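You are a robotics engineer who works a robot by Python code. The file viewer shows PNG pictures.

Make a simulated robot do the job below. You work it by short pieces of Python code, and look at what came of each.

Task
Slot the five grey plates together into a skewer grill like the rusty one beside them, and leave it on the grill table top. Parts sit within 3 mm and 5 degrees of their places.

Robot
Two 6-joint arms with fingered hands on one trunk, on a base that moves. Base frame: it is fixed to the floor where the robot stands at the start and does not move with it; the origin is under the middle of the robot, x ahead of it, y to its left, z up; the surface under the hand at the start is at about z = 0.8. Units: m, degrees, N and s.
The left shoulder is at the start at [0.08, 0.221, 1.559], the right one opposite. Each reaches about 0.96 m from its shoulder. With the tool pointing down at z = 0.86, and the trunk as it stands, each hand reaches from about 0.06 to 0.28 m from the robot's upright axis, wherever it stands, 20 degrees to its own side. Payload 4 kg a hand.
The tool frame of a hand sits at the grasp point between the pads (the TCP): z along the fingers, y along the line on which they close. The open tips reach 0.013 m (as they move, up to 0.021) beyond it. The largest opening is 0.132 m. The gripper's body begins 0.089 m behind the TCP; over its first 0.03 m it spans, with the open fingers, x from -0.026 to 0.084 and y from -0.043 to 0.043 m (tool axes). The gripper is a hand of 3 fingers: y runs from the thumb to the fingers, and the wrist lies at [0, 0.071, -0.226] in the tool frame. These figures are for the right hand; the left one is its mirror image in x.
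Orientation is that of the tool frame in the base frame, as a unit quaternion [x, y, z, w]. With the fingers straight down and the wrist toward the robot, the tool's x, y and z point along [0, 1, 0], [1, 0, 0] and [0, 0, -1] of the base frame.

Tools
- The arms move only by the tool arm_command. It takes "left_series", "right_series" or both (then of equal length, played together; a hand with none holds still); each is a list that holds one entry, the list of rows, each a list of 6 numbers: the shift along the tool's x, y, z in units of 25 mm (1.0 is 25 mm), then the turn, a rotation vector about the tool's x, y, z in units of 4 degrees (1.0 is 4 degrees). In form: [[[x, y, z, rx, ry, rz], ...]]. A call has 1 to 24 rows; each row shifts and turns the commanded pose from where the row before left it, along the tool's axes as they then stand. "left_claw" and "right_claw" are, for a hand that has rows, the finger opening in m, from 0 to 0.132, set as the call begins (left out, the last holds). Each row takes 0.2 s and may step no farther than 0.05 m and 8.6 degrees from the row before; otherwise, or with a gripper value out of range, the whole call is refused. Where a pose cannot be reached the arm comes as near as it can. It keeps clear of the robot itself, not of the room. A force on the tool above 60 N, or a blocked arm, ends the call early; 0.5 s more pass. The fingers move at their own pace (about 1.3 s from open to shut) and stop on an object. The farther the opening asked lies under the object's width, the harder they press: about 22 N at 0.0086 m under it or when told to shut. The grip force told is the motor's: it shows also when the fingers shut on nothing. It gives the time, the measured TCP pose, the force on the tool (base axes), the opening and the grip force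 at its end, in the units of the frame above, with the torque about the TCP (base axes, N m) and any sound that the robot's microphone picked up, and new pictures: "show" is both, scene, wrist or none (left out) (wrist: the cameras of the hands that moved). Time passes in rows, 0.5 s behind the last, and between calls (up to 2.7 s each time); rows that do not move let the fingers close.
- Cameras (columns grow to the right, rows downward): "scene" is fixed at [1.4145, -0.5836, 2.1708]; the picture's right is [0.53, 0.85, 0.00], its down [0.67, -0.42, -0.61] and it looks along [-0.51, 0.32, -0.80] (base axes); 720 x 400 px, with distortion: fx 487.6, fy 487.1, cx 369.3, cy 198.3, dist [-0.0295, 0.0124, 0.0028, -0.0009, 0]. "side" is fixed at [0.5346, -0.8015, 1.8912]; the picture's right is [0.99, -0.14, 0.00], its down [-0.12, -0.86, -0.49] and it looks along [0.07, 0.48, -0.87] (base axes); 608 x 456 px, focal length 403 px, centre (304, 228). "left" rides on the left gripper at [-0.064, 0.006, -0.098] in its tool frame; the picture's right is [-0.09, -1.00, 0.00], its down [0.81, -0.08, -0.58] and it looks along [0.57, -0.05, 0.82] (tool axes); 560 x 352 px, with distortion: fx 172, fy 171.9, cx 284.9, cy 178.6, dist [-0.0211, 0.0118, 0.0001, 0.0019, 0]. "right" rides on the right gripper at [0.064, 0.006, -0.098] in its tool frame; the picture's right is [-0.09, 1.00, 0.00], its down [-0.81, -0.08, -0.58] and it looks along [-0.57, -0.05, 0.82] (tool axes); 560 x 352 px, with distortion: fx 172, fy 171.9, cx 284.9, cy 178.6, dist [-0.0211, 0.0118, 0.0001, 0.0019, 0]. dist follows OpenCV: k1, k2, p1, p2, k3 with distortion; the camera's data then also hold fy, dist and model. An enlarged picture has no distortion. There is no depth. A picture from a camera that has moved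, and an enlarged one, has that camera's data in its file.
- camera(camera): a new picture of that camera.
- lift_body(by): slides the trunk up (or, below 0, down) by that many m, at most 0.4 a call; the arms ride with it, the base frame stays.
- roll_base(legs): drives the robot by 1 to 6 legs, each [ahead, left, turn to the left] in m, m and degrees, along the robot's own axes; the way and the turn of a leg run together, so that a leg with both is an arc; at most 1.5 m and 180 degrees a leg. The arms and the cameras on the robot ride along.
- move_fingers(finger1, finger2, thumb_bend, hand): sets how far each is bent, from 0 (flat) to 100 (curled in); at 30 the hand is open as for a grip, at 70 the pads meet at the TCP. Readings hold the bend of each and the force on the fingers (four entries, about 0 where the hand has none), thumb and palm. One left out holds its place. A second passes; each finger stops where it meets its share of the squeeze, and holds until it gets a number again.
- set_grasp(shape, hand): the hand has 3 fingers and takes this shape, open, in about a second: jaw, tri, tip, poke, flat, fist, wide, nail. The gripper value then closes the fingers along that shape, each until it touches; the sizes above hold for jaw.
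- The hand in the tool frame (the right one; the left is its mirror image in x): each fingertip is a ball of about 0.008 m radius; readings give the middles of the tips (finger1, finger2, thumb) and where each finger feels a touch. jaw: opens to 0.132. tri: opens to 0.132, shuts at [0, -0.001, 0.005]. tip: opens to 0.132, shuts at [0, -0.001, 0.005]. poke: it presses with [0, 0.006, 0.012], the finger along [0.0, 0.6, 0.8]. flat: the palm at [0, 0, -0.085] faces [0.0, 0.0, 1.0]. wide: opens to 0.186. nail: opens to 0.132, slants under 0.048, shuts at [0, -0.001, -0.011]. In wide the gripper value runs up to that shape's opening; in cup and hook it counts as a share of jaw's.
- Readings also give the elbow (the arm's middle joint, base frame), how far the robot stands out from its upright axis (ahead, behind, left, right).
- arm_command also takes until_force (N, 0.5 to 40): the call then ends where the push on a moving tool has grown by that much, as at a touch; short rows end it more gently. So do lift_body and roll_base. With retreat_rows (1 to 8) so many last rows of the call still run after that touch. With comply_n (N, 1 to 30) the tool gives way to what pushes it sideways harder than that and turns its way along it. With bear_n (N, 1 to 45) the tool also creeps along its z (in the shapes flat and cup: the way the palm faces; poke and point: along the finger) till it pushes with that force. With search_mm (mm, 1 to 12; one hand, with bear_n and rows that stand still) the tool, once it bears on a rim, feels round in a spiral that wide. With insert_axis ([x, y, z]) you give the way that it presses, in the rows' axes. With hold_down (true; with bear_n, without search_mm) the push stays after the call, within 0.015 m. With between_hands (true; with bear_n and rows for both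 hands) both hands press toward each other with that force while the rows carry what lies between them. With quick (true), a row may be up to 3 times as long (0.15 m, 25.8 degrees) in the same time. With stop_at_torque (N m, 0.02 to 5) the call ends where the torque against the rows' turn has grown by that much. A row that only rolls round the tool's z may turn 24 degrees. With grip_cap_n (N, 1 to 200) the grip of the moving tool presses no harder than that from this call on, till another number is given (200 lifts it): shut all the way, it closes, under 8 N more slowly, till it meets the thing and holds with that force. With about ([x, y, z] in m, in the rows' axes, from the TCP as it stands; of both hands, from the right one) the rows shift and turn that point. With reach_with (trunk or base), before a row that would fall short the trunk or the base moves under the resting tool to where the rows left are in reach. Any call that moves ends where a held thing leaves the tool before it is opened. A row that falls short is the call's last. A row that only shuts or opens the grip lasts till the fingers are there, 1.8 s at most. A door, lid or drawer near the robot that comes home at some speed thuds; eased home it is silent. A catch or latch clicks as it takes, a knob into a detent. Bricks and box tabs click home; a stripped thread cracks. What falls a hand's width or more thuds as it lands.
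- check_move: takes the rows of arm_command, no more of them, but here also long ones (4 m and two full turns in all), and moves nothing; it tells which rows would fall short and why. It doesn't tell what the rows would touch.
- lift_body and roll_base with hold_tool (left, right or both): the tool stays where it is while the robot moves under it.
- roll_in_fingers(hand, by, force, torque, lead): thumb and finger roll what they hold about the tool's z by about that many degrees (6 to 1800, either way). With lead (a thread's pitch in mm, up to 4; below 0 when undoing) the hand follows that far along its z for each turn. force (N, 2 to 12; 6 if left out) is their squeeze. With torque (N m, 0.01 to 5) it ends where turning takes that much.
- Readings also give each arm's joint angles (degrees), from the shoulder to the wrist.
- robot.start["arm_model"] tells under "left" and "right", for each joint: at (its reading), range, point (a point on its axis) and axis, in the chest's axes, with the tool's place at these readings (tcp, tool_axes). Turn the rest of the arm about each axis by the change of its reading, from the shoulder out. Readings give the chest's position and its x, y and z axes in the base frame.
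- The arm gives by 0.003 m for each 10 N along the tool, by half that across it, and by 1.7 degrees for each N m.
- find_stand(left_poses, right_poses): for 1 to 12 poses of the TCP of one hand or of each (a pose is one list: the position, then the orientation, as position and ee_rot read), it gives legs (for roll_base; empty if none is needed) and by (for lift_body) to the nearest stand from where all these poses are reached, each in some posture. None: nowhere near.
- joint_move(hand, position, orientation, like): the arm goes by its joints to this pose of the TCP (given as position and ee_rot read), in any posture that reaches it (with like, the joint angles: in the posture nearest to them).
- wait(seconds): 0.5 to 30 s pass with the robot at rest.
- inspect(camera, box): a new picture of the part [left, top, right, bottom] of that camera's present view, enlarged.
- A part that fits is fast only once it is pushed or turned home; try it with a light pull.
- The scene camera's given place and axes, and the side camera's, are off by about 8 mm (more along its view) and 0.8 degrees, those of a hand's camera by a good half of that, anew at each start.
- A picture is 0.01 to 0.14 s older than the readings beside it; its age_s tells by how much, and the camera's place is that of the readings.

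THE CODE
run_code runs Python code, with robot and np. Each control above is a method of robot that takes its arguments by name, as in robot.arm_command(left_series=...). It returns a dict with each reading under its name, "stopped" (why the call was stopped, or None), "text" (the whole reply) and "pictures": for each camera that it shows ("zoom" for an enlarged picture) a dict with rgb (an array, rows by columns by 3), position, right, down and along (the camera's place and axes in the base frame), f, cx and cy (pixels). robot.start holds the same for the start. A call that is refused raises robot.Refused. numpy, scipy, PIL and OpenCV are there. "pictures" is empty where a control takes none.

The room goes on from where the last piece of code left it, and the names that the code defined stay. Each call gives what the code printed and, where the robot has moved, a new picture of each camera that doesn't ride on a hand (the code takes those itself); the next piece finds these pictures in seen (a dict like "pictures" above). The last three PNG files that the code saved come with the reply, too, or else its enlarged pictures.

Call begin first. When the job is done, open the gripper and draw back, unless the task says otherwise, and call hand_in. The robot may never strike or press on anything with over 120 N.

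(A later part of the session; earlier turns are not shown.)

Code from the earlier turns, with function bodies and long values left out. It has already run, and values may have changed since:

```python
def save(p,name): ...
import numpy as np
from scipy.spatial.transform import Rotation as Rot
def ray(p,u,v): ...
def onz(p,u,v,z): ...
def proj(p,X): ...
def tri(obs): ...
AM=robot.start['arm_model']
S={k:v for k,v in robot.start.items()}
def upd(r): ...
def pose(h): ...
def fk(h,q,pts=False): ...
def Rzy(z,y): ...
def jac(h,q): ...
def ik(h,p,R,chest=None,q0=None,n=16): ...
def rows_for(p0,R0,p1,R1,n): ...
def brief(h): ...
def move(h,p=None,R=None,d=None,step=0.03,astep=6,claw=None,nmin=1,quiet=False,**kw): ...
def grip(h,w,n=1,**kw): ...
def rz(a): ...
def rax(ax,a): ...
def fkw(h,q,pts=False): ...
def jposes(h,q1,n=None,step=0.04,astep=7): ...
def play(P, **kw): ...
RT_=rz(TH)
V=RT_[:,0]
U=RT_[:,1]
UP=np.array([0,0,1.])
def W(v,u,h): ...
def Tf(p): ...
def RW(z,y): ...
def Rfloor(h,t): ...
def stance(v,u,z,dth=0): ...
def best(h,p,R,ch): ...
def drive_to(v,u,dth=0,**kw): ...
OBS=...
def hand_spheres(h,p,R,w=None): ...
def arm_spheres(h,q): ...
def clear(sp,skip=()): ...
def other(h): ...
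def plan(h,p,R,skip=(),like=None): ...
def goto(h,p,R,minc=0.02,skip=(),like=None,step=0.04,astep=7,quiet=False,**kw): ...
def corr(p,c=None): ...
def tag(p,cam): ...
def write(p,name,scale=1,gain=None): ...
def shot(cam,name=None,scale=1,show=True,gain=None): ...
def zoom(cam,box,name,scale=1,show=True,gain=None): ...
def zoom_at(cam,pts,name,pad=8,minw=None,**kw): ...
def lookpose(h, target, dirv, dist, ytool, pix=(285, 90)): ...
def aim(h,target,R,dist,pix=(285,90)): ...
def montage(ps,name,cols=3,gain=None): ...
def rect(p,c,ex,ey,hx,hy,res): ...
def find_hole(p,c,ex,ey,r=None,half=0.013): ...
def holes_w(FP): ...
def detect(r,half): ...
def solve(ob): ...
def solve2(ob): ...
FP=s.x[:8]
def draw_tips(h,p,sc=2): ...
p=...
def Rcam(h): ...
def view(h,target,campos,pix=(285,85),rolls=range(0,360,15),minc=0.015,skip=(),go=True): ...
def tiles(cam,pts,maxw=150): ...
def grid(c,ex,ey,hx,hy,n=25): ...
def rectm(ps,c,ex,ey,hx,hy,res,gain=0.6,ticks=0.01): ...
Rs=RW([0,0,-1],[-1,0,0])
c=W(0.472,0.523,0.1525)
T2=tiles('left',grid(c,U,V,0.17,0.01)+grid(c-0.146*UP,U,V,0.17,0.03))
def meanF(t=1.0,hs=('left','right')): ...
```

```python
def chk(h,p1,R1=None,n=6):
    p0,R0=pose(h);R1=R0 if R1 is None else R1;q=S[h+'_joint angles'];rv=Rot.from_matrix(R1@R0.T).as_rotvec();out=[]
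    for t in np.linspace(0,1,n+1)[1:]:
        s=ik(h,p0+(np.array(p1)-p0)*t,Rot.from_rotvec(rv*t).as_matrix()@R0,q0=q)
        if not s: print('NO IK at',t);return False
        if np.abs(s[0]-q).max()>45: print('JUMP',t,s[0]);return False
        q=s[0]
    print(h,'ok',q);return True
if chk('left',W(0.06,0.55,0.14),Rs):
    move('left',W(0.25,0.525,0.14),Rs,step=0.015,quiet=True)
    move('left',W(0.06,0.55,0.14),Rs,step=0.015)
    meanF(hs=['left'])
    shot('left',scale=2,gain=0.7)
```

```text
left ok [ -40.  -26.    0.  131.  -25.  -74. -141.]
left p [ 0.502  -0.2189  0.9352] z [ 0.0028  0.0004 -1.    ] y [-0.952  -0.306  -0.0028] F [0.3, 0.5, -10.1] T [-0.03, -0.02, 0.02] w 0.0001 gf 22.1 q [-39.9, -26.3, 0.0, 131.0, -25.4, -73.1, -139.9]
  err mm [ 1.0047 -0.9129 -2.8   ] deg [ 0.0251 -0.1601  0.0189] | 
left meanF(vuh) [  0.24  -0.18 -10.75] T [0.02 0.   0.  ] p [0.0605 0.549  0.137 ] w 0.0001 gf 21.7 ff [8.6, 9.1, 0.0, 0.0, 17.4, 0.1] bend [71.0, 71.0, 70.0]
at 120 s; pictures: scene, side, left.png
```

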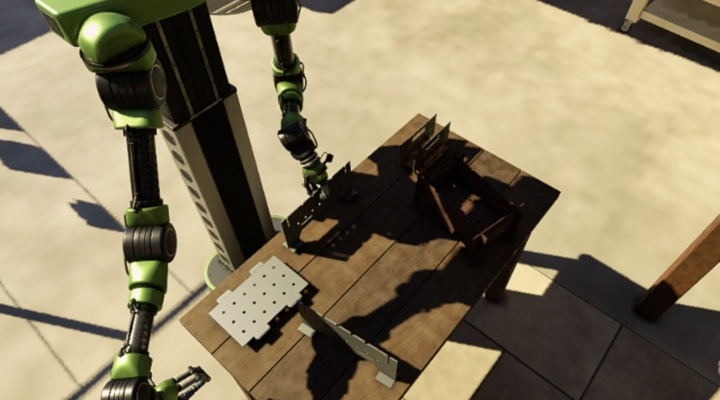

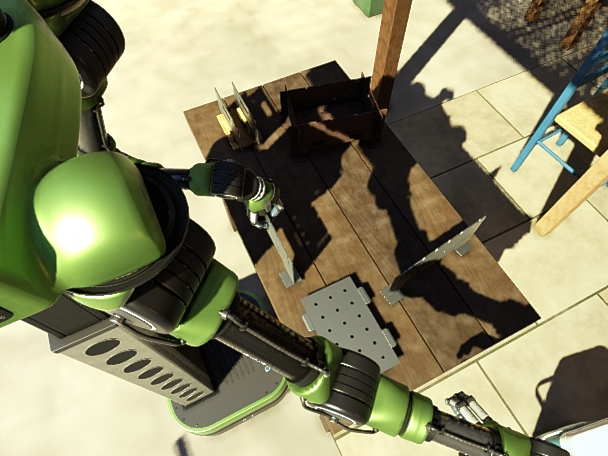

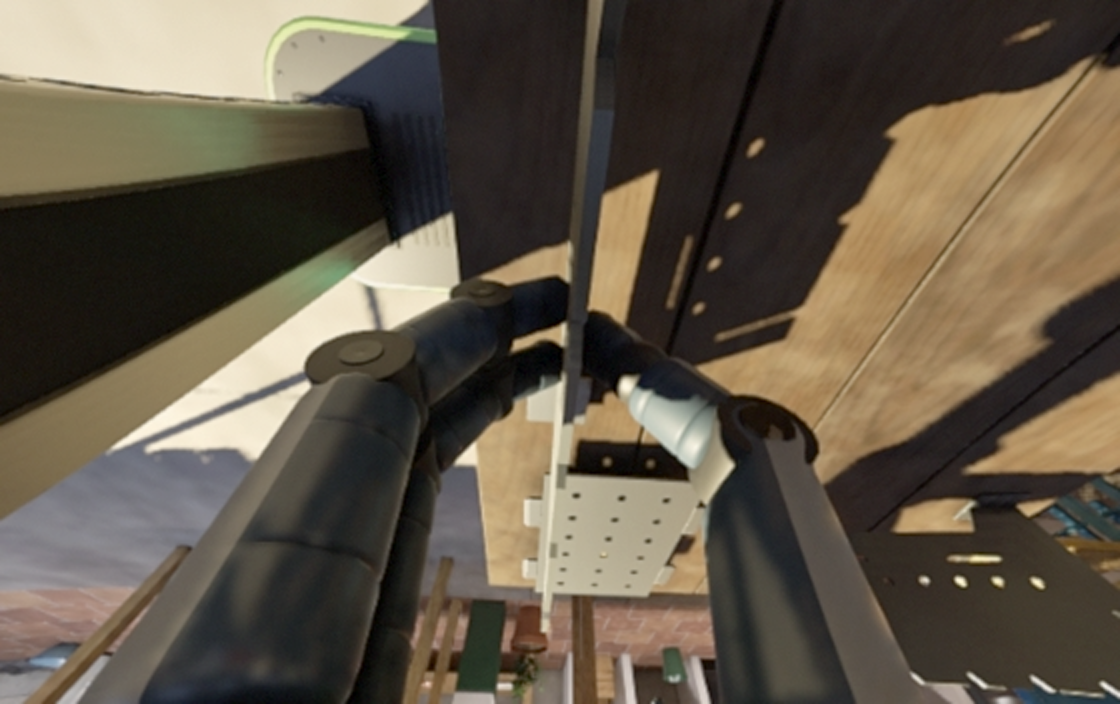

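```python
move('left',W(0.055,0.555,0.128),Rs,step=0.005,quiet=True)
move('left',d=-0.015*UP,step=0.001,until_force=8)
meanF(hs=['left'])
grip('left',0.04,n=4)
move('left',d=0.09*UP,step=0.015)
OBS['A']=([0.055,0.555,0.077],[0.004,0.162,0.076],0)
Rb=rz(7.8)@RW([0,0,-1],[0,1,0])
for y in(1,-1):
    R=rz(7.8)@RW([0,0,-1],[0,y,0])
    print(y,ik('right',W(0.44,0.27,0.21),R),ik('right',W(0.44,0.27,0.12),R))
print(ik('right',W(0.32,0.47,0.12),Rs))
```

```text
STOPPED stopped in row 15 (left hand): the force on the tool changed by as much as was asked; the commanded pose now lies on the row's line, as far along as the tool got
left p [ 0.4948 -0.2138  0.9185] z [ 0.0032 -0.0024 -1.    ] y [-0.9512 -0.3087 -0.0024] F [-1.0, 0.7, -7.4] T [-0.02, 0.01, -0.02] w 0.0001 gf 22.4 q [-39.4, -27.9, 0.0, 129.1, -25.5, -69.7, -138.8]
  err mm [-0.7 -1.5  6.3] deg [-0.1603 -0.0251  0.1599] | .9491, 0.001], [0.0021, -0.0004, 1.0]] stopped in row 15 (left hand): the force on the tool changed by as much as was asked; the commanded pose now lies on the row's line, as far along as the tool got
left meanF(vuh) [-0.97  0.48 -7.24] T [-0.02 -0.   -0.01] p [0.0554 0.5558 0.1205] w 0.0001 gf 22.1 ff [9.8, 10.0, 0.1, 0.1, 19.0, 0.1] bend [71.0, 71.0, 70.0]
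left p [ 0.495  -0.2137  0.9181] z [ 0.006  -0.0019 -1.    ] y [-0.952  -0.306  -0.0052] F [0.1, -0.3, -0.7] T [0.01, 0.03, 0.0] w 0.0396 gf 0.0 q [-39.3, -27.9, 0.0, 129.0, -25.5, -69.5, -138.8]
  bend [58.0, 58.0, 58.0] ff [0.0, 0.0, 0.0, 0.1, 0.0, 0.0] tips [[-0.0118, 0.0286, 0.0047], [0.0119, 0.0278, 0.0049], [0.0001, -0.0297, 0.0035]] None
left p [ 0.4943 -0.2119  1.0109] z [ 0.006  -0.0019 -1.    ] y [-0.952  -0.306  -0.0052] F [-0.7, 0.1, 0.6] T [-0.01, -0.01, 0.03] w 0.0396 gf 0.1 q [-38.9, -24.3, 0.0, 142.6, -23.7, -85.0, -146.5]
  err mm [-0.7  1.8  2.8] deg [0. 0. 0.] | 
1 [array([  -9.,   40.,    0.,   62.,  -41., -100.,  -97.]), array([ -9.,  40.,   0.,  62., 139., 100.,  83.])] [array([ -9.,  40.,   0.,  46., -40., -88., -86.]), array([ -9.,  40.,   0.,  46., 140.,  88.,  94.])]
-1 [array([   4.,   42.,    0.,   58.,   41., -105.,   88.]), array([   4.,   42.,    0.,   58., -139.,  105.,  -92.])] [array([  4.,  44.,   0.,  39.,  39., -92.,  77.]), array([   4.,   44.,    0.,   39., -141.,   92., -103.])]
[array([ -28.,   16.,    0.,   86.,  -20.,  -66., -149.]), array([-28.,  16.,   0.,  86., 160.,  66.,  31.])]
at 129 s; pictures: scene, side
```

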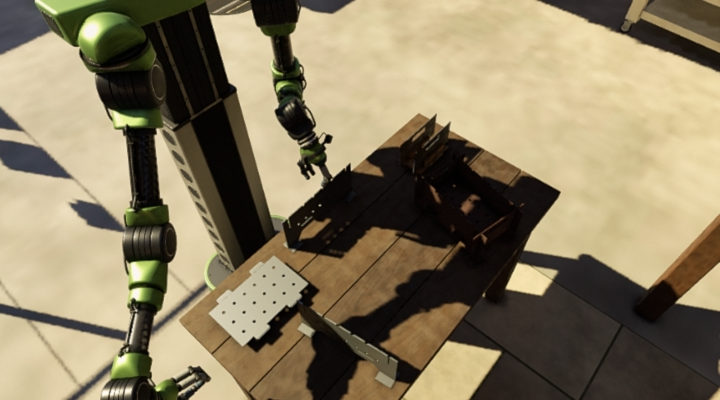

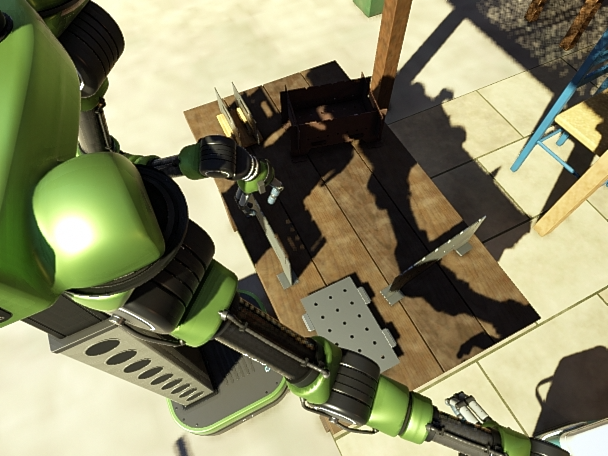

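```python
goto('left',W(0.25,0.70,0.26),Rfloor('left',35))
move('right',d=0.1*UP,quiet=True,claw=0.05)
goto('right',W(0.44,0.268,0.21),Rb)
Ub=rz(7.8)@U;Vb=rz(7.8)@V
c=W(0.44,0.268,0.1525)
T2=tiles('right',grid(c,Vb,Ub,0.17,0.01)+grid(c-0.146*UP,Vb,Ub,0.17,0.03))
montage([rectm(T2,c,Vb,-Ub,0.18,0.03,0.0003),rectm(T2,c-0.146*UP,Vb,-Ub,0.18,0.04,0.0003)],'m',1)
```

```text
no ik
Traceback (most recent call last):
  File "code34", line 2, in <module>
    goto('left',W(0.25,0.70,0.26),Rfloor('left',35))
    ~~~~^^^^^^^^^^^^^^^^^^^^^^^^^^^^^^^^^^^^^^^^^^^^
  File "code15", line 33, in goto
    if pl is None: raise Exception('no ik')
                   ^^^^^^^^^^^^^^^^^^^^^^^^
Exception: no ik
at 129 s; pictures: none, as the robot has not moved
```

```python
Rpark=RW([0.6,-0.5,-0.6],[0.2,-0.3,1])
goto('left',W(0.25,0.72,0.28),Rpark)
move('right',d=0.06*UP,quiet=True,claw=0.05)
goto('right',W(0.44,0.268,0.21),Rb)
Ub=rz(7.8)@U;Vb=rz(7.8)@V
c=W(0.44,0.268,0.1525)
T2=tiles('right',grid(c,Vb,Ub,0.17,0.01)+grid(c-0.146*UP,Vb,Ub,0.17,0.03))
montage([rectm(T2,c,Vb,-Ub,0.18,0.03,0.0003),rectm(T2,c-0.146*UP,Vb,-Ub,0.18,0.04,0.0003)],'m',1)
```

```text
no ik
Traceback (most recent call last):
  File "code35", line 3, in <module>
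    goto('left',W(0.25,0.72,0.28),Rpark)
    ~~~~^^^^^^^^^^^^^^^^^^^^^^^^^^^^^^^^
  File "code15", line 33, in goto
    if pl is None: raise Exception('no ik')
                   ^^^^^^^^^^^^^^^^^^^^^^^^
Exception: no ik
at 129 s; pictures: none, as the robot has not moved
```

```python
def gotoq(h,q,**kw):
    p,R=fkw(h,np.array(q,float));return goto(h,p,R,like=q,**kw)
print(Tf(fkw('left',[10,5,0,115,0,-70,-130])[0]))
gotoq('left',[10,5,0,115,0,-70,-130])
move('right',d=0.06*UP,quiet=True,claw=0.05)
goto('right',W(0.44,0.268,0.21),Rb)
Ub=rz(7.8)@U;Vb=rz(7.8)@V
c=W(0.44,0.268,0.1525)
T2=tiles('right',grid(c,Vb,Ub,0.17,0.01)+grid(c-0.146*UP,Vb,Ub,0.17,0.03))
montage([rectm(T2,c,Vb,-Ub,0.18,0.03,0.0003),rectm(T2,c-0.146*UP,Vb,-Ub,0.18,0.04,0.0003)],'m',1)
```

```text
[0.3431 0.7085 0.2511]
left at [0.3437 0.7053 0.2477] q [9.6, 4.3, 0.0, 115.6, -0.1, -69.9, -129.8] clear (0.041, 'A', 1) 0.376 err mm [ 1.6 -2.9 -3.4] deg [-0.2   0.21 -0.29]
right at [0.4406 0.2716 0.2106] q [-8.9, 38.8, 0.0, 64.2, -40.9, -100.9, -97.4] clear (0.044, 'B', 1) 0.301 err mm [-0.5  3.6  0.6] deg [-0.19  0.31  0.28]
at 137 s; pictures: scene, side, m.png
```

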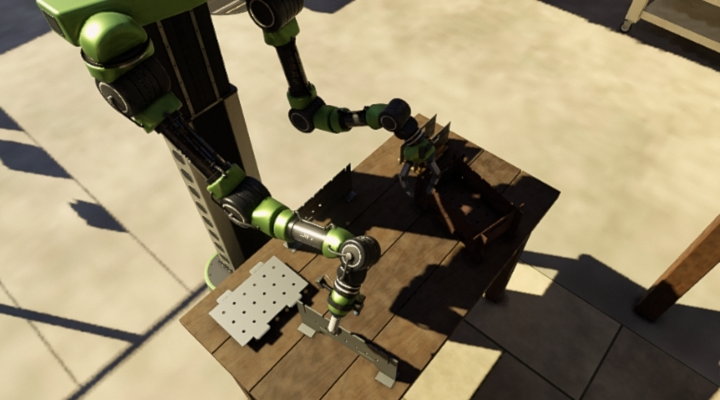

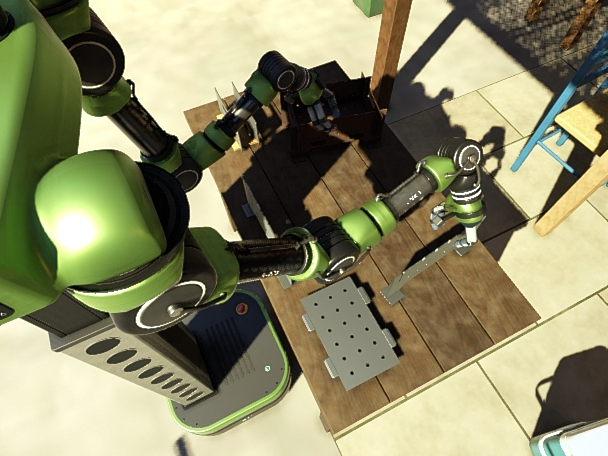

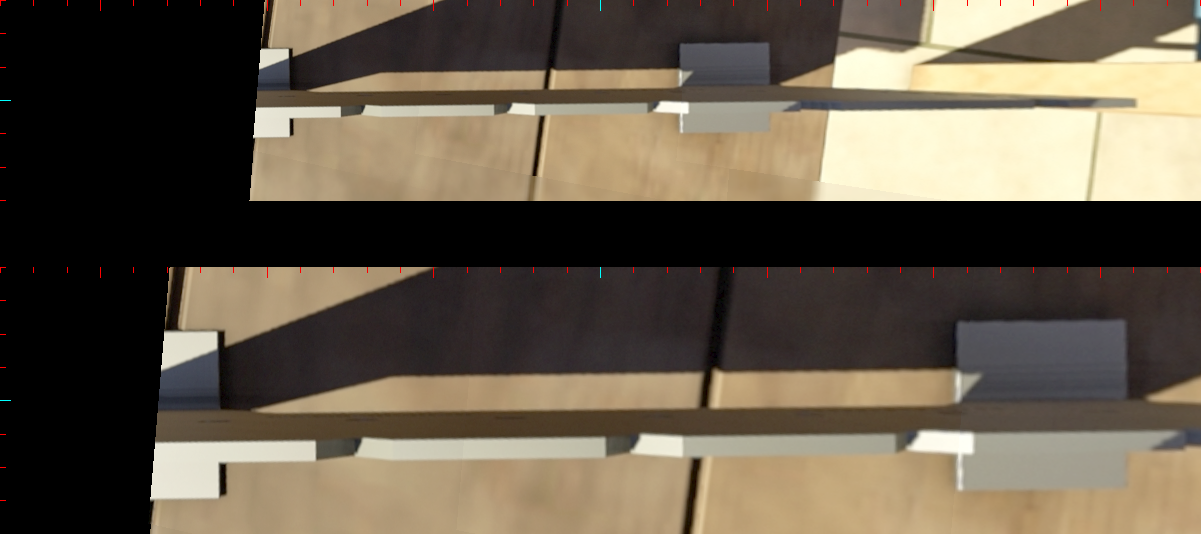

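```python
cb=c-0.0035*Vb-0.0026*Ub;Rb=rz(8.45)@RW([0,0,-1],[0,1,0]);pb=cb.copy();pb[2]=0.918
move('right',pb+0.04*UP,Rb,quiet=True)
move('right',pb,Rb,until_force=4,quiet=True)
move('right',pb,Rb)
grip('right',0.012);grip('right',0.0,n=4)
meanF(hs=['right'])
move('right',d=0.025*UP,step=0.004,quiet=True)
meanF(hs=['right'])
Rm=rz(45)@RW([0,0,-1],[0,1,0])
if chk('right',W(0.42,0.38,0.145),Rm):
    move('right',W(0.42,0.38,0.145),Rm,step=0.012,astep=3,quiet=True)
    if chk('right',W(0.32,0.47,0.14),Rs):
        move('right',W(0.32,0.47,0.14),Rs,step=0.012,astep=3)
meanF(hs=['right'])
shot('right',gain=0.7);
```

```text
right p [ 0.946  -0.3754  0.9198] z [ 0.0024 -0.0015 -1.    ] y [-0.4421  0.897  -0.0024] F [-0.2, 0.0, -0.3] T [0.02, 0.01, -0.02] w 0.0496 gf 0.1 q [-8.3, 37.5, 0.0, 51.5, -40.1, -89.2, -88.8]
  err mm [-0.9776 -1.2195  1.8   ] deg [-0.0856 -0.1376 -0.0117] | 
right p [ 0.9461 -0.3754  0.9198] z [ 0.0048 -0.003  -1.    ] y [-0.4421  0.897  -0.0048] F [-0.2, -0.5, -0.6] T [0.02, 0.01, 0.0] w 0.0109 gf 0.0 q [-8.3, 37.5, 0.0, 51.4, -40.2, -89.2, -88.8]
  bend [67.0, 67.0, 67.0] ff [0.0, 0.0, 0.0, 0.0, 0.0, 0.0] tips [[0.012, 0.0147, 0.005], [-0.0118, 0.0134, 0.005], [0.0003, -0.0142, 0.0038]] None
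right p [ 0.9474 -0.3739  0.918 ] z [ 0.0024 -0.0015 -1.    ] y [-0.4421  0.897  -0.0024] F [-1.0, 2.2, 0.5] T [0.04, 0.03, 0.03] w 0.0012 gf 22.1 q [-8.3, 37.5, 0.0, 51.4, -40.1, -89.2, -88.7]
  bend [70.0, 70.0, 72.0] ff [10.1, 10.0, 0.1, 0.0, 17.8, 0.0] tips [[0.0122, 0.0078, 0.0057], [-0.0119, 0.0082, 0.0054], [0.0005, -0.0062, 0.0033]] None
right meanF(vuh) [-0.21  2.09 -0.39] T [ 0.01 -0.01 -0.02] p [0.4374 0.265  0.1201] w 0.0012 gf 22.2 ff [9.9, 10.0, 0.0, 0.1, 17.7, 0.1] bend [70.0, 70.0, 72.0]
right meanF(vuh) [  0.05  -0.18 -10.33] T [ 0.02 -0.03  0.03] p [0.4369 0.2632 0.1466] w 0.0009 gf 21.7 ff [9.3, 9.0, 0.0, 0.0, 17.8, 0.0] bend [70.0, 70.0, 72.0]
right ok [ -19.   31.    0.   66.  -36.  -79. -115.]
right ok [ -28.   16.    0.   89.  -19.  -69. -150.]
right p [ 0.7716 -0.214   0.9361] z [ 0.0035  0.0048 -1.    ] y [-0.952  -0.306  -0.0048] F [-1.1, 0.6, -10.3] T [-0.03, 0.02, 0.04] w 0.0004 gf 21.7 q [-28.2, 14.7, 0.0, 90.2, -19.3, -69.1, -150.2]
  err mm [-1.4046  0.6767 -1.9   ] deg [ 0.2778 -0.2026  0.0189] | 
right meanF(vuh) [ -0.14  -0.08 -10.42] T [0.02 0.04 0.  ] p [0.3189 0.4712 0.138 ] w 0.0005 gf 21.6 ff [8.8, 9.5, 0.1, 0.0, 17.6, 0.0] bend [70.0, 70.0, 72.0]
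at 156 s; pictures: scene, side, right.png
```

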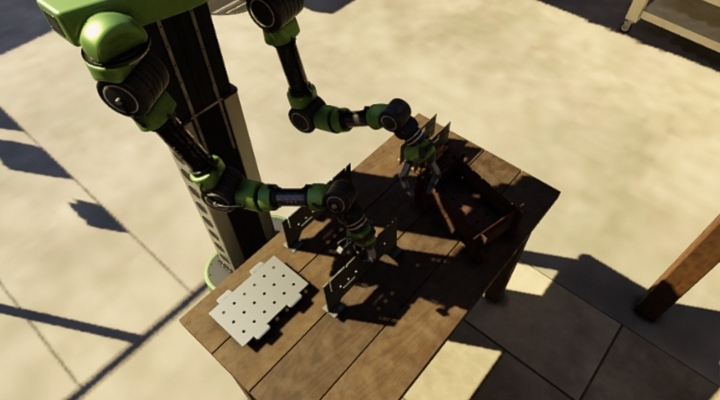

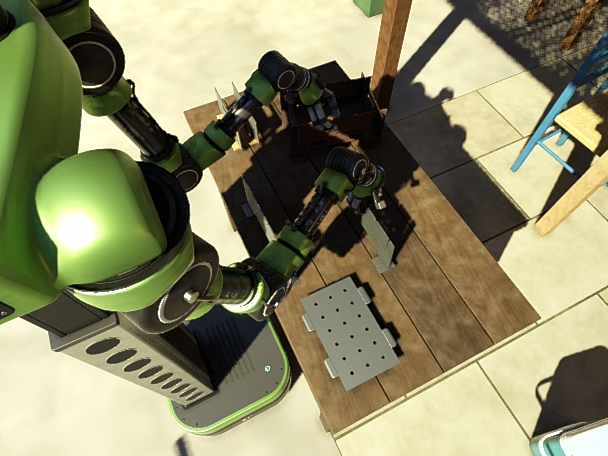

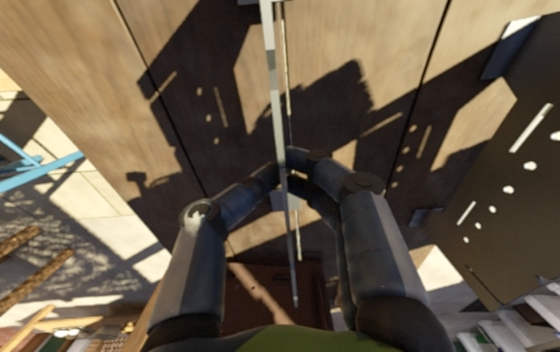

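```python
move('right',W(0.32,0.47,0.127),Rs,step=0.005,quiet=True)
move('right',d=-0.012*UP,step=0.001,until_force=7)
meanF(hs=['right'])
grip('right',0.05,n=4)
move('right',d=0.09*UP,step=0.015)
OBS['B']=([0.32,0.47,0.077],[0.004,0.162,0.076],0)
c=W(0.32,0.47,0.1525)
T2=tiles('right',grid(c,U,V,0.17,0.01)+grid(c-0.146*UP,U,V,0.17,0.03))
montage([rectm(T2,c,-U,-V,0.18,0.03,0.0003),rectm(T2,c-0.146*UP,-U,-V,0.18,0.04,0.0003)],'m',1)
```

```text
STOPPED stopped in row 12 (right hand): the force on the tool changed by as much as was asked; the commanded pose now lies on the row's line, as far along as the tool got
right p [ 0.7766 -0.2164  0.9192] z [-0.0052 -0.0037 -1.    ] y [-0.952 -0.306  0.006] F [-0.2, -0.6, -7.2] T [0.01, 0.05, -0.01] w 0.0007 gf 22.3 q [-27.7, 14.9, 0.0, 87.3, -19.3, -67.1, -150.0]
  err mm [ 3.8 -0.2  5.7] deg [ 0.0675  0.0926 -0.0003] | 491, -0.0007], [0.0028, 0.0016, 1.0]] stopped in row 12 (right hand): the force on the tool changed by as much as was asked; the commanded pose now lies on the row's line, as far along as the tool got
right meanF(vuh) [-0.23  0.07 -8.8 ] T [0.03 0.   0.01] p [0.3209 0.4675 0.1222] w 0.0006 gf 21.7 ff [8.3, 10.4, 0.0, 0.0, 18.4, 0.1] bend [70.0, 71.0, 73.0]
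right p [ 0.7758 -0.2165  0.9194] z [-0.0012 -0.0016 -1.    ] y [-0.952  -0.306   0.0016] F [0.1, 0.6, 0.3] T [0.01, -0.03, 0.0] w 0.0509 gf 0.0 q [-27.7, 14.8, 0.0, 87.3, -19.3, -66.9, -149.9]
  bend [55.0, 55.0, 55.0] ff [0.0, 0.0, 0.1, 0.0, 0.1, 0.1] tips [[0.0126, 0.0334, 0.0049], [-0.0118, 0.0331, 0.0043], [-0.0004, -0.0343, 0.0044]] None
right p [ 0.7735 -0.2172  1.0087] z [-0.0012 -0.0016 -1.    ] y [-0.952  -0.306   0.0016] F [0.0, 0.3, -0.4] T [0.01, -0.01, 0.0] w 0.0509 gf 0.1 q [-27.9, 17.6, 0.0, 98.6, -18.1, -80.2, -154.4]
  err mm [-2.3 -0.7 -0.7] deg [0. 0. 0.] |
at 165 s; pictures: scene, side, m.png
```

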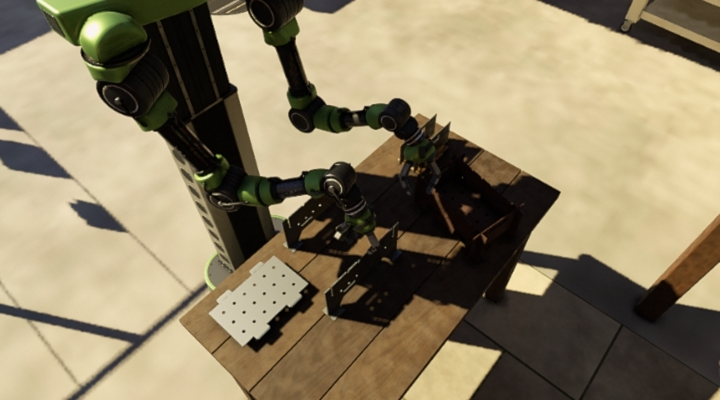

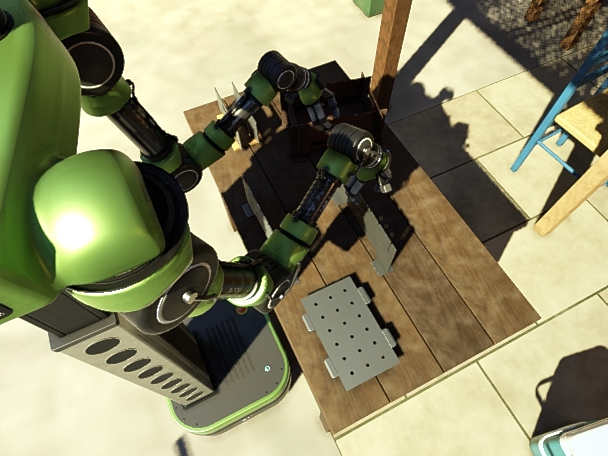

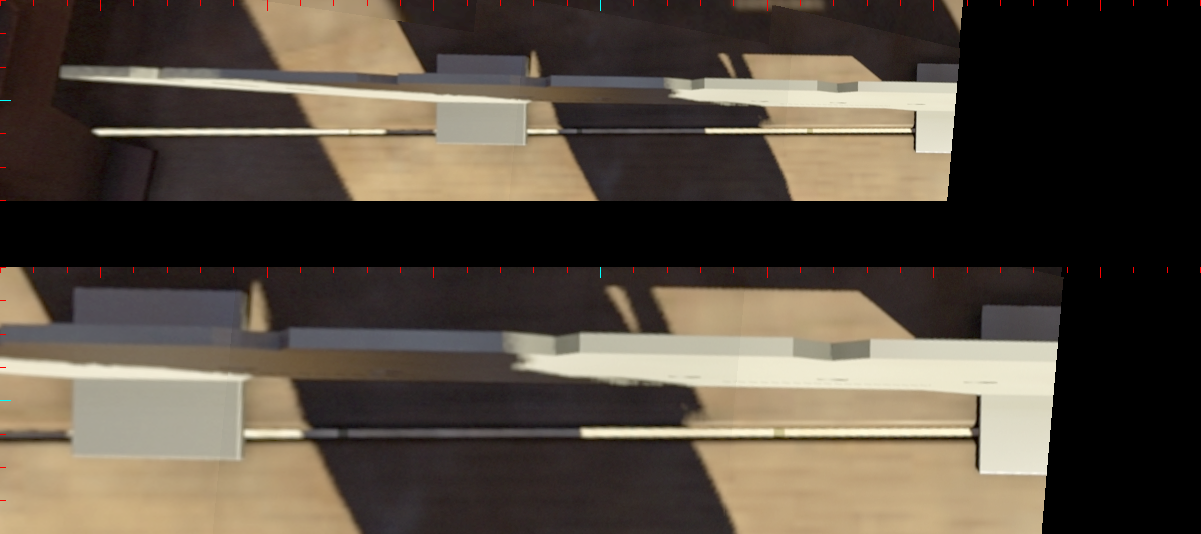

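```python
BP=np.array([0.3256,0.4664,-0.97]);OBS['B']=([BP[0],BP[1],0.077],[0.004,0.162,0.076],BP[2])
for t in(45,30):
    print(t,ik('right',W(0.09,0.095,0.034),Rfloor('right',t)),ik('left',W(0.182,0.317,0.034),Rfloor('left',t)),ik('right',W(0.2,0.355,0.06),Rfloor('right',t)),ik('left',W(0.292,0.577,0.06),Rfloor('left',t)))
goto('right',W(0.09,0.05,0.11),Rfloor('right',45))
grip('right',0.022)
p=shot('right','_',show=False);pp,R=p['hand']
TT=tiles('right',grid(pp+R@[0,0,-0.03],R[:,1],R[:,2],0.08,0.05),maxw=200)
fc=W(*FP[:3]);T3=tiles('right',grid(fc,U,V,0.14,0.1))
montage([rectm(TT,pp+R@[0.0,0,-0.03],R[:,1],-R[:,2],0.08,0.05,0.0002),rectm(T3,fc,-U,-V,0.15,0.11,0.0004)],'m',2)
```

```text
45 [array([  45.,   -2.,    0.,   90.,    4.,  -92., -134.])] [array([-36.,  10.,   0.,  76.,   4., -83., -55.])] [array([ -0.,  -1.,   0.,  94.,   5., -93., -89.])] [array([ -0.,  14.,   0.,  75.,   5., -89., -90.])]
30 [array([  50.,    5.,    0.,   76.,   13.,  -97., -140.])] [array([-30.,   7.,   0.,  74.,  18., -72., -64.]), array([ -30.,    7.,    0.,   74., -162.,   72.,  116.])] [array([  8.,  -0.,   0.,  87.,  20., -89., -98.]), array([   8.,   -0.,    0.,   87., -160.,   89.,   82.])] [array([  6.,  16.,   0.,  67.,  20., -85., -99.]), array([   6.,   16.,    0.,   67., -160.,   85.,   81.])]
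Traceback (most recent call last):
  File "code39", line 5, in <module>
    goto('right',W(0.09,0.05,0.11),Rfloor('right',45))
    ~~~~^^^^^^^^^^^^^^^^^^^^^^^^^^^^^^^^^^^^^^^^^^^^^^
  File "code15", line 35, in goto
    if cl[0]<minc or ca<0.015: raise Exception(f'clearance {pl}')
                               ^^^^^^^^^^^^^^^^^^^^^^^^^^^^^^^^^^
Exception: clearance (array([  49.,    3.,    0.,   98.,    3., -104., -138.]), (0.006, 'B', 2), 0.156)
at 165 s; pictures: none, as the robot has not moved
```

```python
goto('right',W(0.27,0.26,0.24),Rb)
goto('right',W(0.09,0.05,0.11),Rfloor('right',45))
grip('right',0.022)
p=shot('right','_',show=False);pp,R=p['hand']
TT=tiles('right',grid(pp+R@[0,0,-0.03],R[:,1],R[:,2],0.08,0.05),maxw=200)
fc=W(*FP[:3]);T3=tiles('right',grid(fc,U,V,0.14,0.1))
montage([rectm(TT,pp+R@[0.0,0,-0.03],R[:,1],-R[:,2],0.08,0.05,0.0002),rectm(T3,fc,-U,-V,0.15,0.11,0.0004)],'m',2)
```

```text
no ik
Traceback (most recent call last):
  File "code40", line 2, in <module>
    goto('right',W(0.27,0.26,0.24),Rb)
    ~~~~^^^^^^^^^^^^^^^^^^^^^^^^^^^^^^
  File "code15", line 33, in goto
    if pl is None: raise Exception('no ik')
                   ^^^^^^^^^^^^^^^^^^^^^^^^
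Exception: no ik
at 165 s; pictures: none, as the robot has not moved
```

```python
def pathclear(h,qs,skip=()):
    so=arm_spheres(other(h),S[other(h)+'_joint angles']);m=9
    for a,b in zip(qs[:-1],qs[1:]):
        for t in np.linspace(0,1,14):
            sp=arm_spheres(h,a+(b-a)*t)
            m=min(m,clear(sp,skip)[0],(np.linalg.norm(sp[:,None,:3]-so[None,:,:3],axis=2)-sp[:,None,3]-so[None,:,3]).min())
    return m
def go(h,p,R,minc=0.02,skip=(),**kw):
    pl=plan(h,p,R,skip)
    if pl is None: raise Exception('no ik')
    if pl[1][0]<minc or pl[2]<0.02:
        q0=np.array(S[h+'_joint angles']);q1=pl[0];rg=np.array(AM[h]['range']);c=[]
        for t in(0.3,0.5,0.7):
            for d2,d4,d1 in[(0,12,0),(8,8,0),(12,0,0),(10,20,0),(20,10,0),(5,12,12),(5,12,-12)]:
                qv=np.clip(q0+(q1-q0)*t+[d1,d2,0,d4,0,0,0],rg[:,0]*0.95,rg[:,1]*0.95);c.append((min(pathclear(h,[q0,qv,q1],skip),minc+0.02)-1e-4*(abs(d1)+d2+d4),qv))
        m,qv=max(c,key=lambda x:x[0]);gotoq(h,qv,minc=minc,skip=skip,quiet=True)
    return goto(h,p,R,minc=minc,skip=skip,**kw)
go('right',W(0.09,0.05,0.11),Rfloor('right',45))
grip('right',0.022)
p=shot('right','_',show=False);pp,R=p['hand']
TT=tiles('right',grid(pp+R@[0,0,-0.03],R[:,1],R[:,2],0.08,0.05),maxw=200)
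fc=W(*FP[:3]);T3=tiles('right',grid(fc,U,V,0.14,0.1))
montage([rectm(TT,pp+R@[0.0,0,-0.03],R[:,1],-R[:,2],0.08,0.05,0.0002),rectm(T3,fc,-U,-V,0.15,0.11,0.0004)],'m',2)
```

```text
right at [0.0893 0.0514 0.1113] q [49.9, 2.0, 0.0, 99.0, 3.5, -104.6, -138.5] clear (0.061, 'floor', 2) 0.316 err mm [-1.1  1.1  1.3] deg [ 0.01 -0.19 -0.2 ]
right p [ 0.6813 -0.6838  0.9094] z [-0.2152  0.67   -0.7105] y [-0.2169  0.6766  0.7037] F [-0.3, -0.1, -1.5] T [0.0, 0.02, 0.04] w 0.0201 gf 0.0 q [49.9, 2.1, 0.0, 99.1, 3.4, -104.7, -138.6]
  bend [66.0, 64.0, 65.0] ff [0.1, 0.0, 0.0, 0.0, 0.0, 0.0] tips [[0.0122, 0.0161, 0.0044], [-0.0119, 0.0183, 0.0046], [-0.0003, -0.0154, 0.0028]] None
at 171 s; pictures: scene, side, m.png
```

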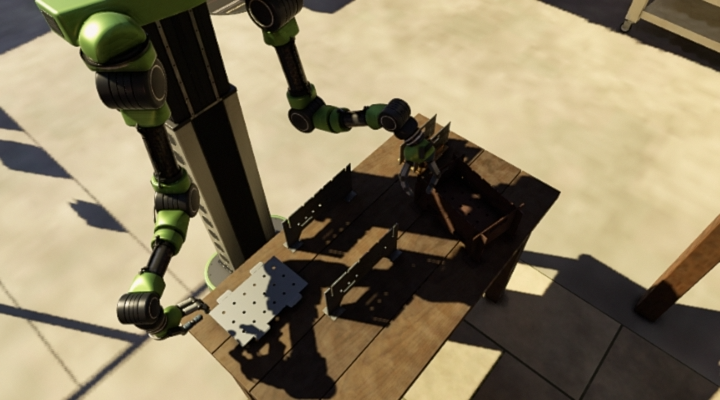

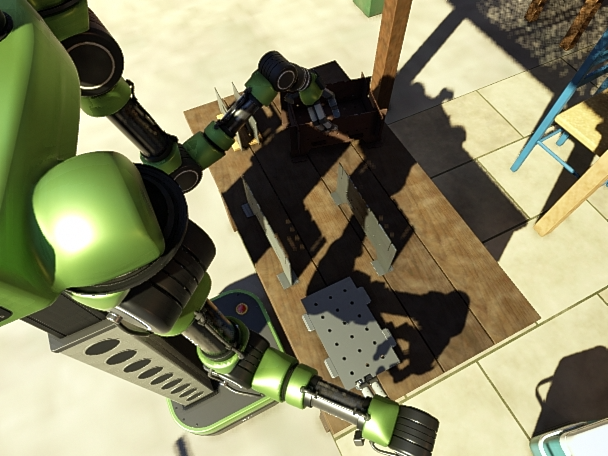

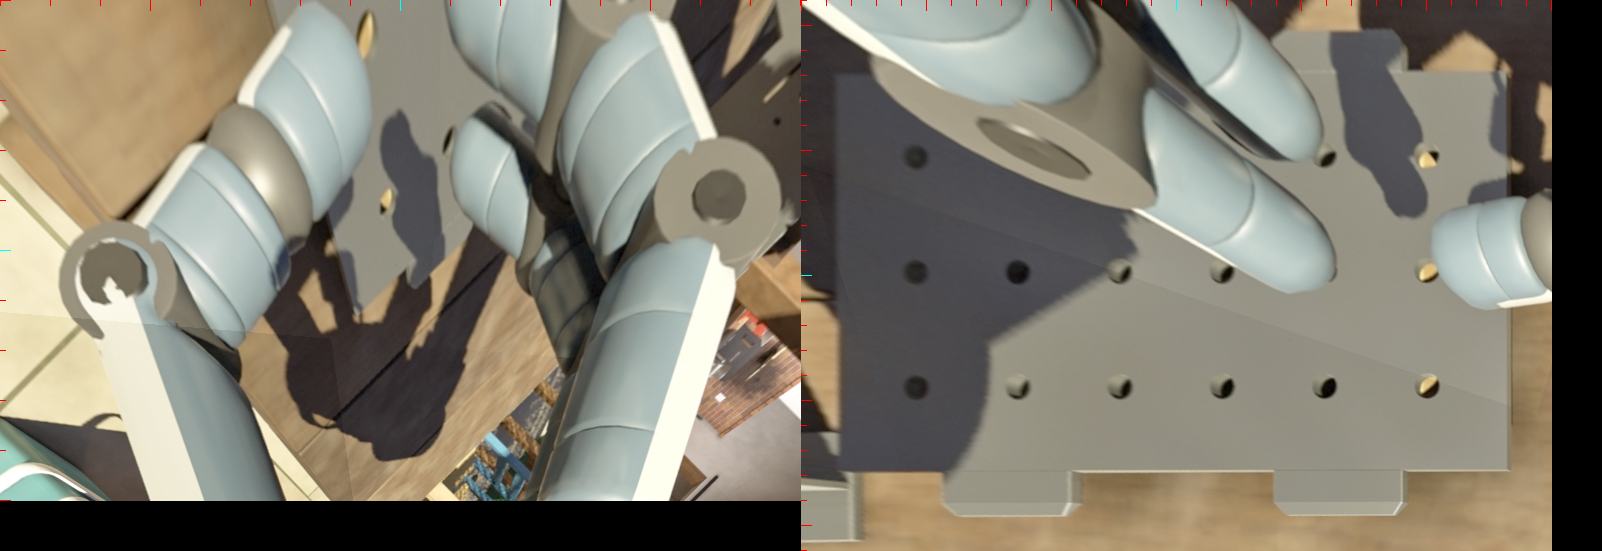

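```python
RR=Rfloor('right',35);RL=Rfloor('left',35)
def settle(h,p,R,tol=0.0007,n=3,**kw):
    for i in range(n):
        p0,R0=pose(h)
        if np.linalg.norm(p0-p)<tol and np.degrees(np.linalg.norm(Rot.from_matrix(R0@R.T).as_rotvec()))<0.4: break
        move(h,p,R,quiet=True,nmin=2,**kw)
    p0,R0=pose(h);print(h,'at',Tf(p0),'err',np.round((p0-p)@RT_*1000,1),'deg',np.round(np.degrees(Rot.from_matrix(R0@R.T).as_rotvec())@RT_,2),'F',S[h+'_force'])
move('right',W(0.0907,0.042,0.055),RR,quiet=True)
move('right',W(0.0907,0.042,0.035),RR,step=0.005,until_force=3,quiet=True)
settle('right',W(0.0907,0.042,0.035),RR)
grip('left',0.022,n=3)
go('left',W(0.19,0.375,0.10),RL,minc=0.015)
move('left',W(0.182,0.371,0.055),RL,quiet=True)
move('left',W(0.182,0.371,0.035),RL,step=0.005,until_force=3,quiet=True)
settle('left',W(0.182,0.371,0.035),RL)
montage([shot('left','_',show=False),shot('right','_',show=False),zoom('left',[200,80,380,200],'_',show=False),zoom('right',[190,80,370,200],'_',show=False)],'m',2,gain=0.7)
```

```text
right at [0.0889 0.0429 0.0347] err [-1.8  0.9 -0.3] deg [ 0.09 -0.1   0.05] F [0.5, -0.9, 0.1]
left p [0.7239 0.0153 1.046 ] z [ 0.5158 -0.2827 -0.8087] y [-0.4354 -0.8995  0.0367] F [0.1, 0.4, -0.3] T [0.04, -0.02, 0.02] w 0.0229 gf 0.0 q [9.5, 4.4, 0.0, 115.5, -0.2, -69.8, -129.8]
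  bend [64.0, 63.0, 63.0] ff [0.0, 0.0, 0.0, 0.0, 0.0, 0.0] tips [[-0.0121, 0.0181, 0.0051], [0.0125, 0.0192, 0.005], [0.0003, -0.0206, 0.0043]] None
left at [0.1899 0.3752 0.1056] q [-24.7, 2.4, 0.0, 93.9, 13.6, -90.0, -64.9] clear (0.043, 'A', 9) 0.3 err mm [-0.2  0.2  5.6] deg [-0.    0.04  0.21]
left at [0.1819 0.3714 0.0354] err [-0.1  0.4  0.4] deg [ 0.01  0.03 -0.04] F [0.3, 0.2, 0.5]
at 186 s; pictures: scene, side, m.png
```

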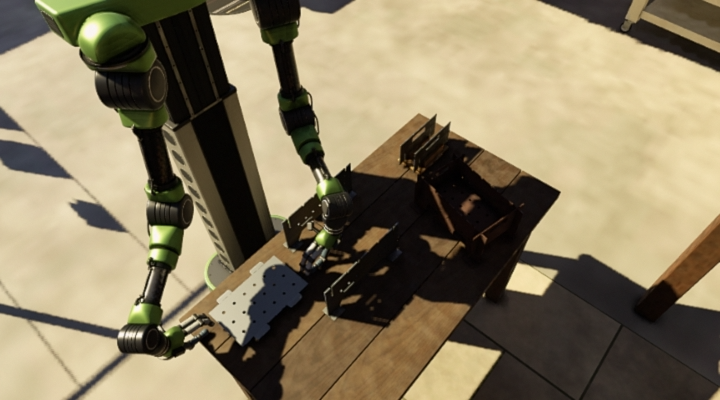

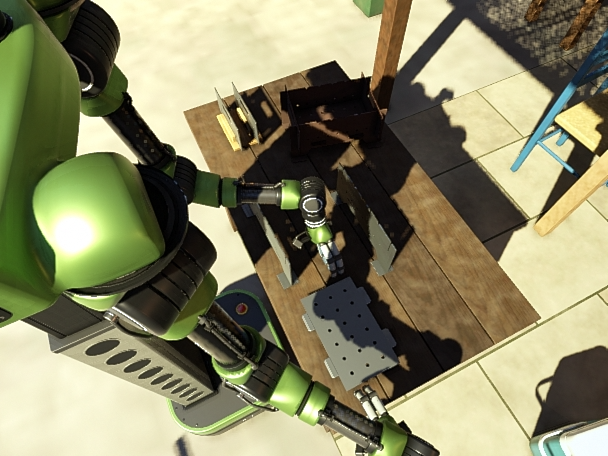

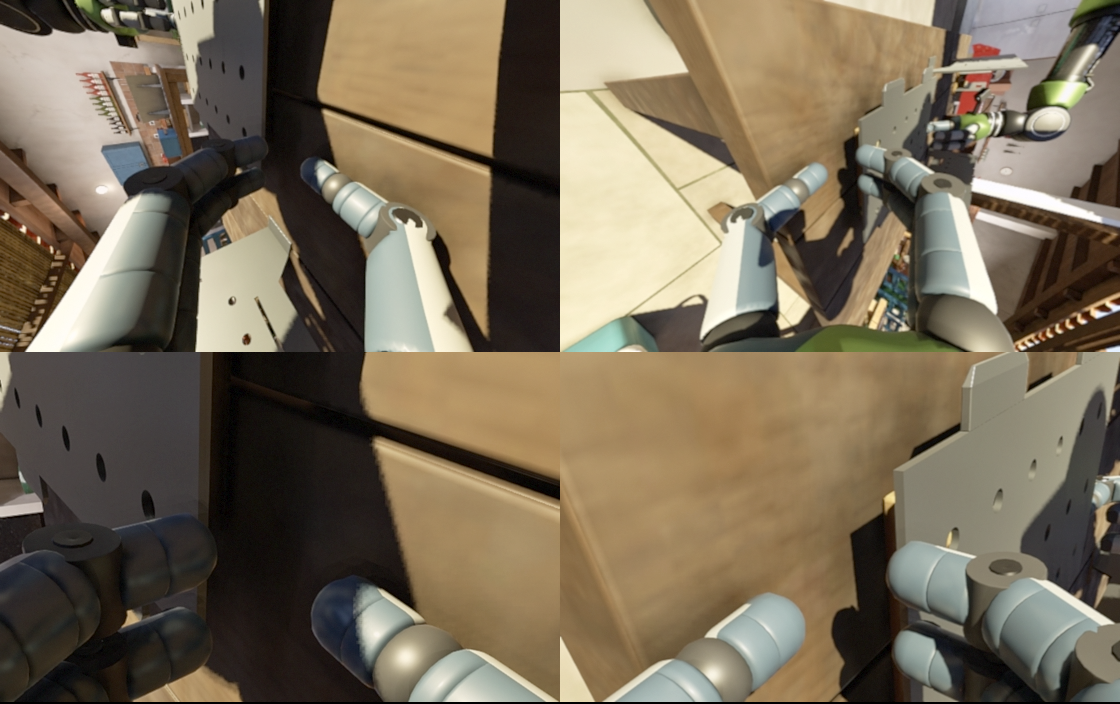

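```python
move('right',W(0.0907,0.0885,0.034),RR,step=0.004,until_force=2.5)
settle('right',W(0.0907,0.0885,0.034),RR,until_force=2.5)
move('left',W(0.182,0.3245,0.034),RL,step=0.004,until_force=2.5)
settle('left',W(0.182,0.3245,0.034),RL,until_force=2.5)
meanF()
montage([shot('left','_',show=False),shot('right','_',show=False),zoom('left',[200,80,380,200],'_',show=False),zoom('right',[190,80,370,200],'_',show=False)],'m',2,gain=0.7)
```

```text
right p [ 0.6737 -0.6479  0.8328] z [-0.2552  0.7764 -0.5762] y [-0.1706  0.5505  0.8172] F [0.3, 0.7, 0.2] T [0.0, -0.03, -0.01] w 0.0222 gf 0.1 q [48.9, 3.4, 0.0, 80.9, 9.5, -95.6, -138.4]
  err mm [2.3959 0.11   0.8   ] deg [-0.321   0.3823  0.0702] | 
right at [0.0916 0.0862 0.0341] err [ 0.9 -2.3  0.1] deg [0.01 0.06 0.27] F [-0.9, 0.2, 0.6]
left p [ 0.6882 -0.3957  0.8329] z [ 0.2496 -0.7801 -0.5737] y [ 0.1754 -0.5462  0.8191] F [0.8, -1.0, -0.6] T [0.0, 0.01, 0.01] w 0.0225 gf 0.1 q [-31.5, 6.3, 0.0, 77.3, 13.3, -76.1, -61.4]
  err mm [ 2.1106 -0.3025  0.9   ] deg [-0.0033  0.0322 -0.0392] | 
left at [0.1805 0.324  0.0346] err [-1.5 -0.5  0.6] deg [-0.22 -0.09 -0.1 ] F [-1.0, -0.2, -0.2]
left meanF(vuh) [-0.08 -0.06 -0.22] T [-0.01 -0.02  0.01] p [0.1806 0.3242 0.0345] w 0.0225 gf 0.0 ff [0.1, 0.0, 0.1, 0.0, 0.1, 0.0] bend [64.0, 63.0, 63.0]
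right meanF(vuh) [0.26 0.26 0.01] T [-0.   -0.01  0.03] p [0.0916 0.0863 0.034 ] w 0.0222 gf 0.1 ff [0.0, 0.0, 0.1, 0.1, 0.1, 0.0] bend [64.0, 64.0, 63.0]
at 198 s; pictures: scene, side, m.png
```

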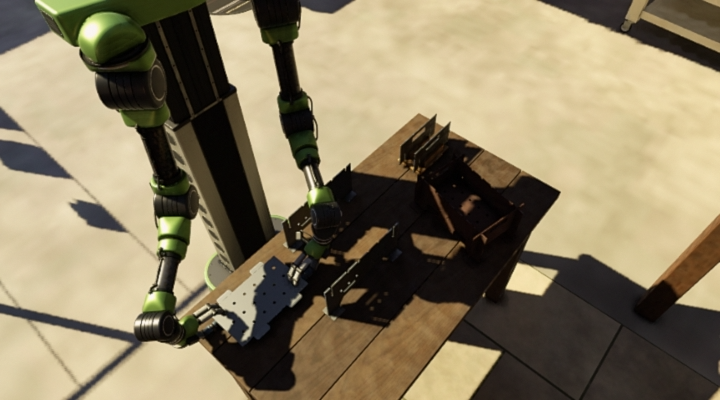

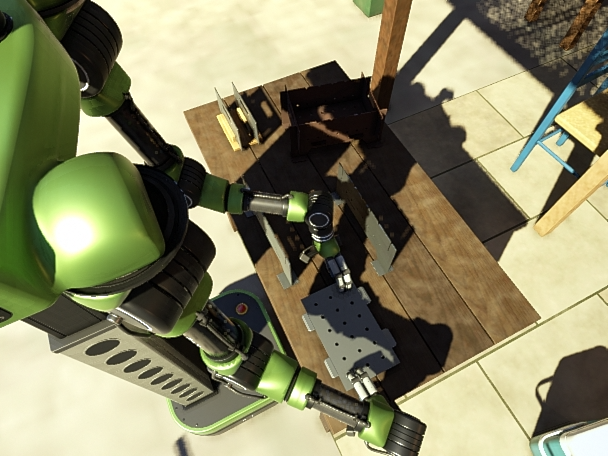

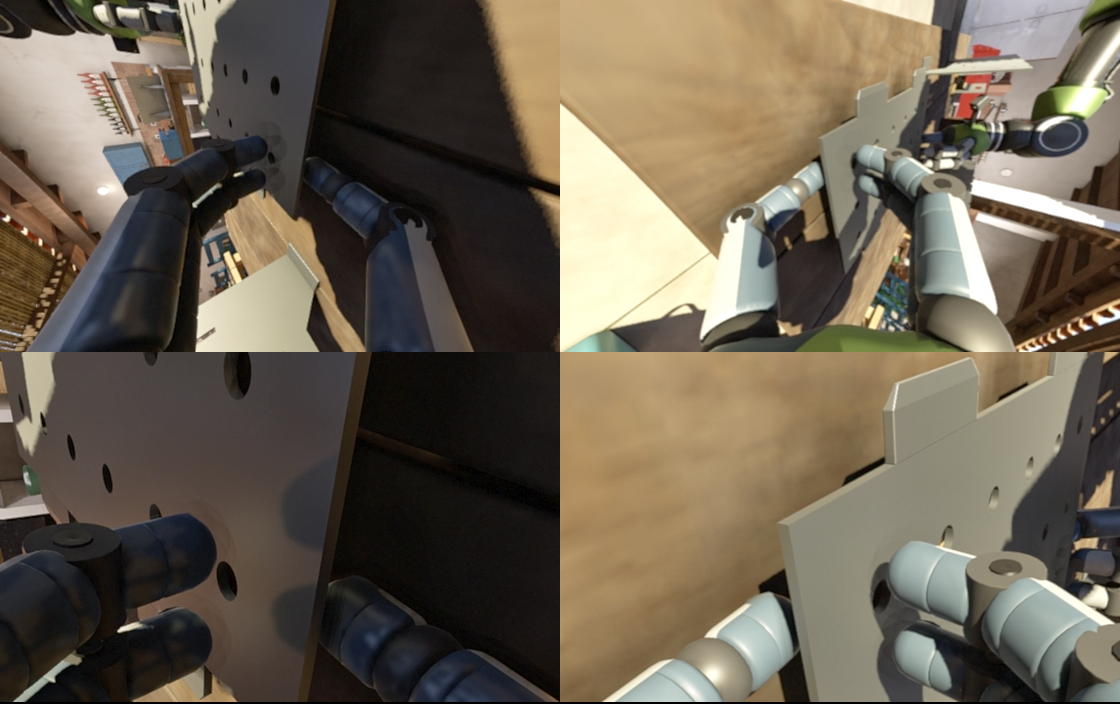

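```python
def both(dl=(0,0,0),dr=None,rl=None,rr=None,step=0.01,astep=2,nmin=1,quiet=False,**kw):
    # shifts in table frame (v,u,h); rl, rr world rotation matrices applied to the hands
    dr=dl if dr is None else dr;rows={}
    ang=max([0]+[np.degrees(np.linalg.norm(Rot.from_matrix(r).as_rotvec())) for r in(rl,rr) if r is not None])
    n=int(max(nmin,np.ceil(max(np.linalg.norm(dl),np.linalg.norm(dr))/step-1e-6),np.ceil(ang/astep)))
    for h,d,r in(('left',dl,rl),('right',dr,rr)):
        p,R=pose(h);rows[h]=rows_for(p,R,p+RT_@np.array(d,float),R if r is None else r@R,n)
    for i in range(0,n,24):
        r=upd(robot.arm_command(left_series=[rows['left'][i:i+24]],right_series=[rows['right'][i:i+24]],**kw))
        if r['stopped']: print('STOPPED',r['stopped']);break
    return r
def rigid(d=(0,0,0),rv=(0,0,0),c=None,**kw):
    Rw=Rot.from_rotvec(RT_@np.radians(rv)).as_matrix();pl,pr=pose('left')[0],pose('right')[0];c=(pl+pr)/2 if c is None else c
    return both(np.array(d)+(Rw@(pl-c)+c-pl)@RT_,np.array(d)+(Rw@(pr-c)+c-pr)@RT_,Rw,Rw,**kw)
both((0,-0.002,0),(0,0.003,0),step=0.001)
both(nmin=2,left_claw=0.012,right_claw=0.012)
meanF()
both(nmin=5,left_claw=0.0,right_claw=0.0)
meanF()
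print(S['left_fingertips'],S['right_fingertips'])
montage([shot('left','_',show=False),shot('right','_',show=False),zoom('left',[200,80,380,200],'_',show=False),zoom('right',[190,80,370,200],'_',show=False)],'m',2,gain=0.7)
```

```text
left meanF(vuh) [ 0.03  0.06 -0.08] T [ 0.03 -0.02 -0.01] p [0.1806 0.3231 0.0344] w 0.0125 gf 0.1 ff [0.0, 0.0, 0.0, 0.1, 0.0, 0.0] bend [67.0, 67.0, 66.0]
right meanF(vuh) [ 0.01 -0.17 -0.07] T [ 0.02 -0.02 -0.01] p [0.0898 0.0903 0.0334] w 0.0125 gf 0.0 ff [0.0, 0.1, 0.0, 0.0, 0.0, 0.1] bend [66.0, 66.0, 67.0]
left meanF(vuh) [ 0.54 -1.36  1.52] T [-0.49 -0.01 -0.03] p [0.1807 0.3209 0.0342] w 0.0041 gf 22.5 ff [11.8, 11.8, 0.1, 0.0, 21.5, 0.0] bend [70.0, 69.0, 69.0]
right meanF(vuh) [-0.08  0.2  -0.05] T [ 0.4  -0.01 -0.02] p [0.0898 0.0906 0.033 ] w 0.0039 gf 21.6 ff [10.0, 9.7, 0.0, 0.0, 22.0, 0.0] bend [69.0, 70.0, 69.0]
[[-0.0117, 0.0097, 0.0052], [0.0112, 0.0094, 0.0053], [-0.0001, -0.0099, 0.0028]] [[0.0129, 0.0085, 0.0055], [-0.0127, 0.0092, 0.0049], [-0.0001, -0.0096, 0.0036]]
at 205 s; pictures: scene, side, m.png
```

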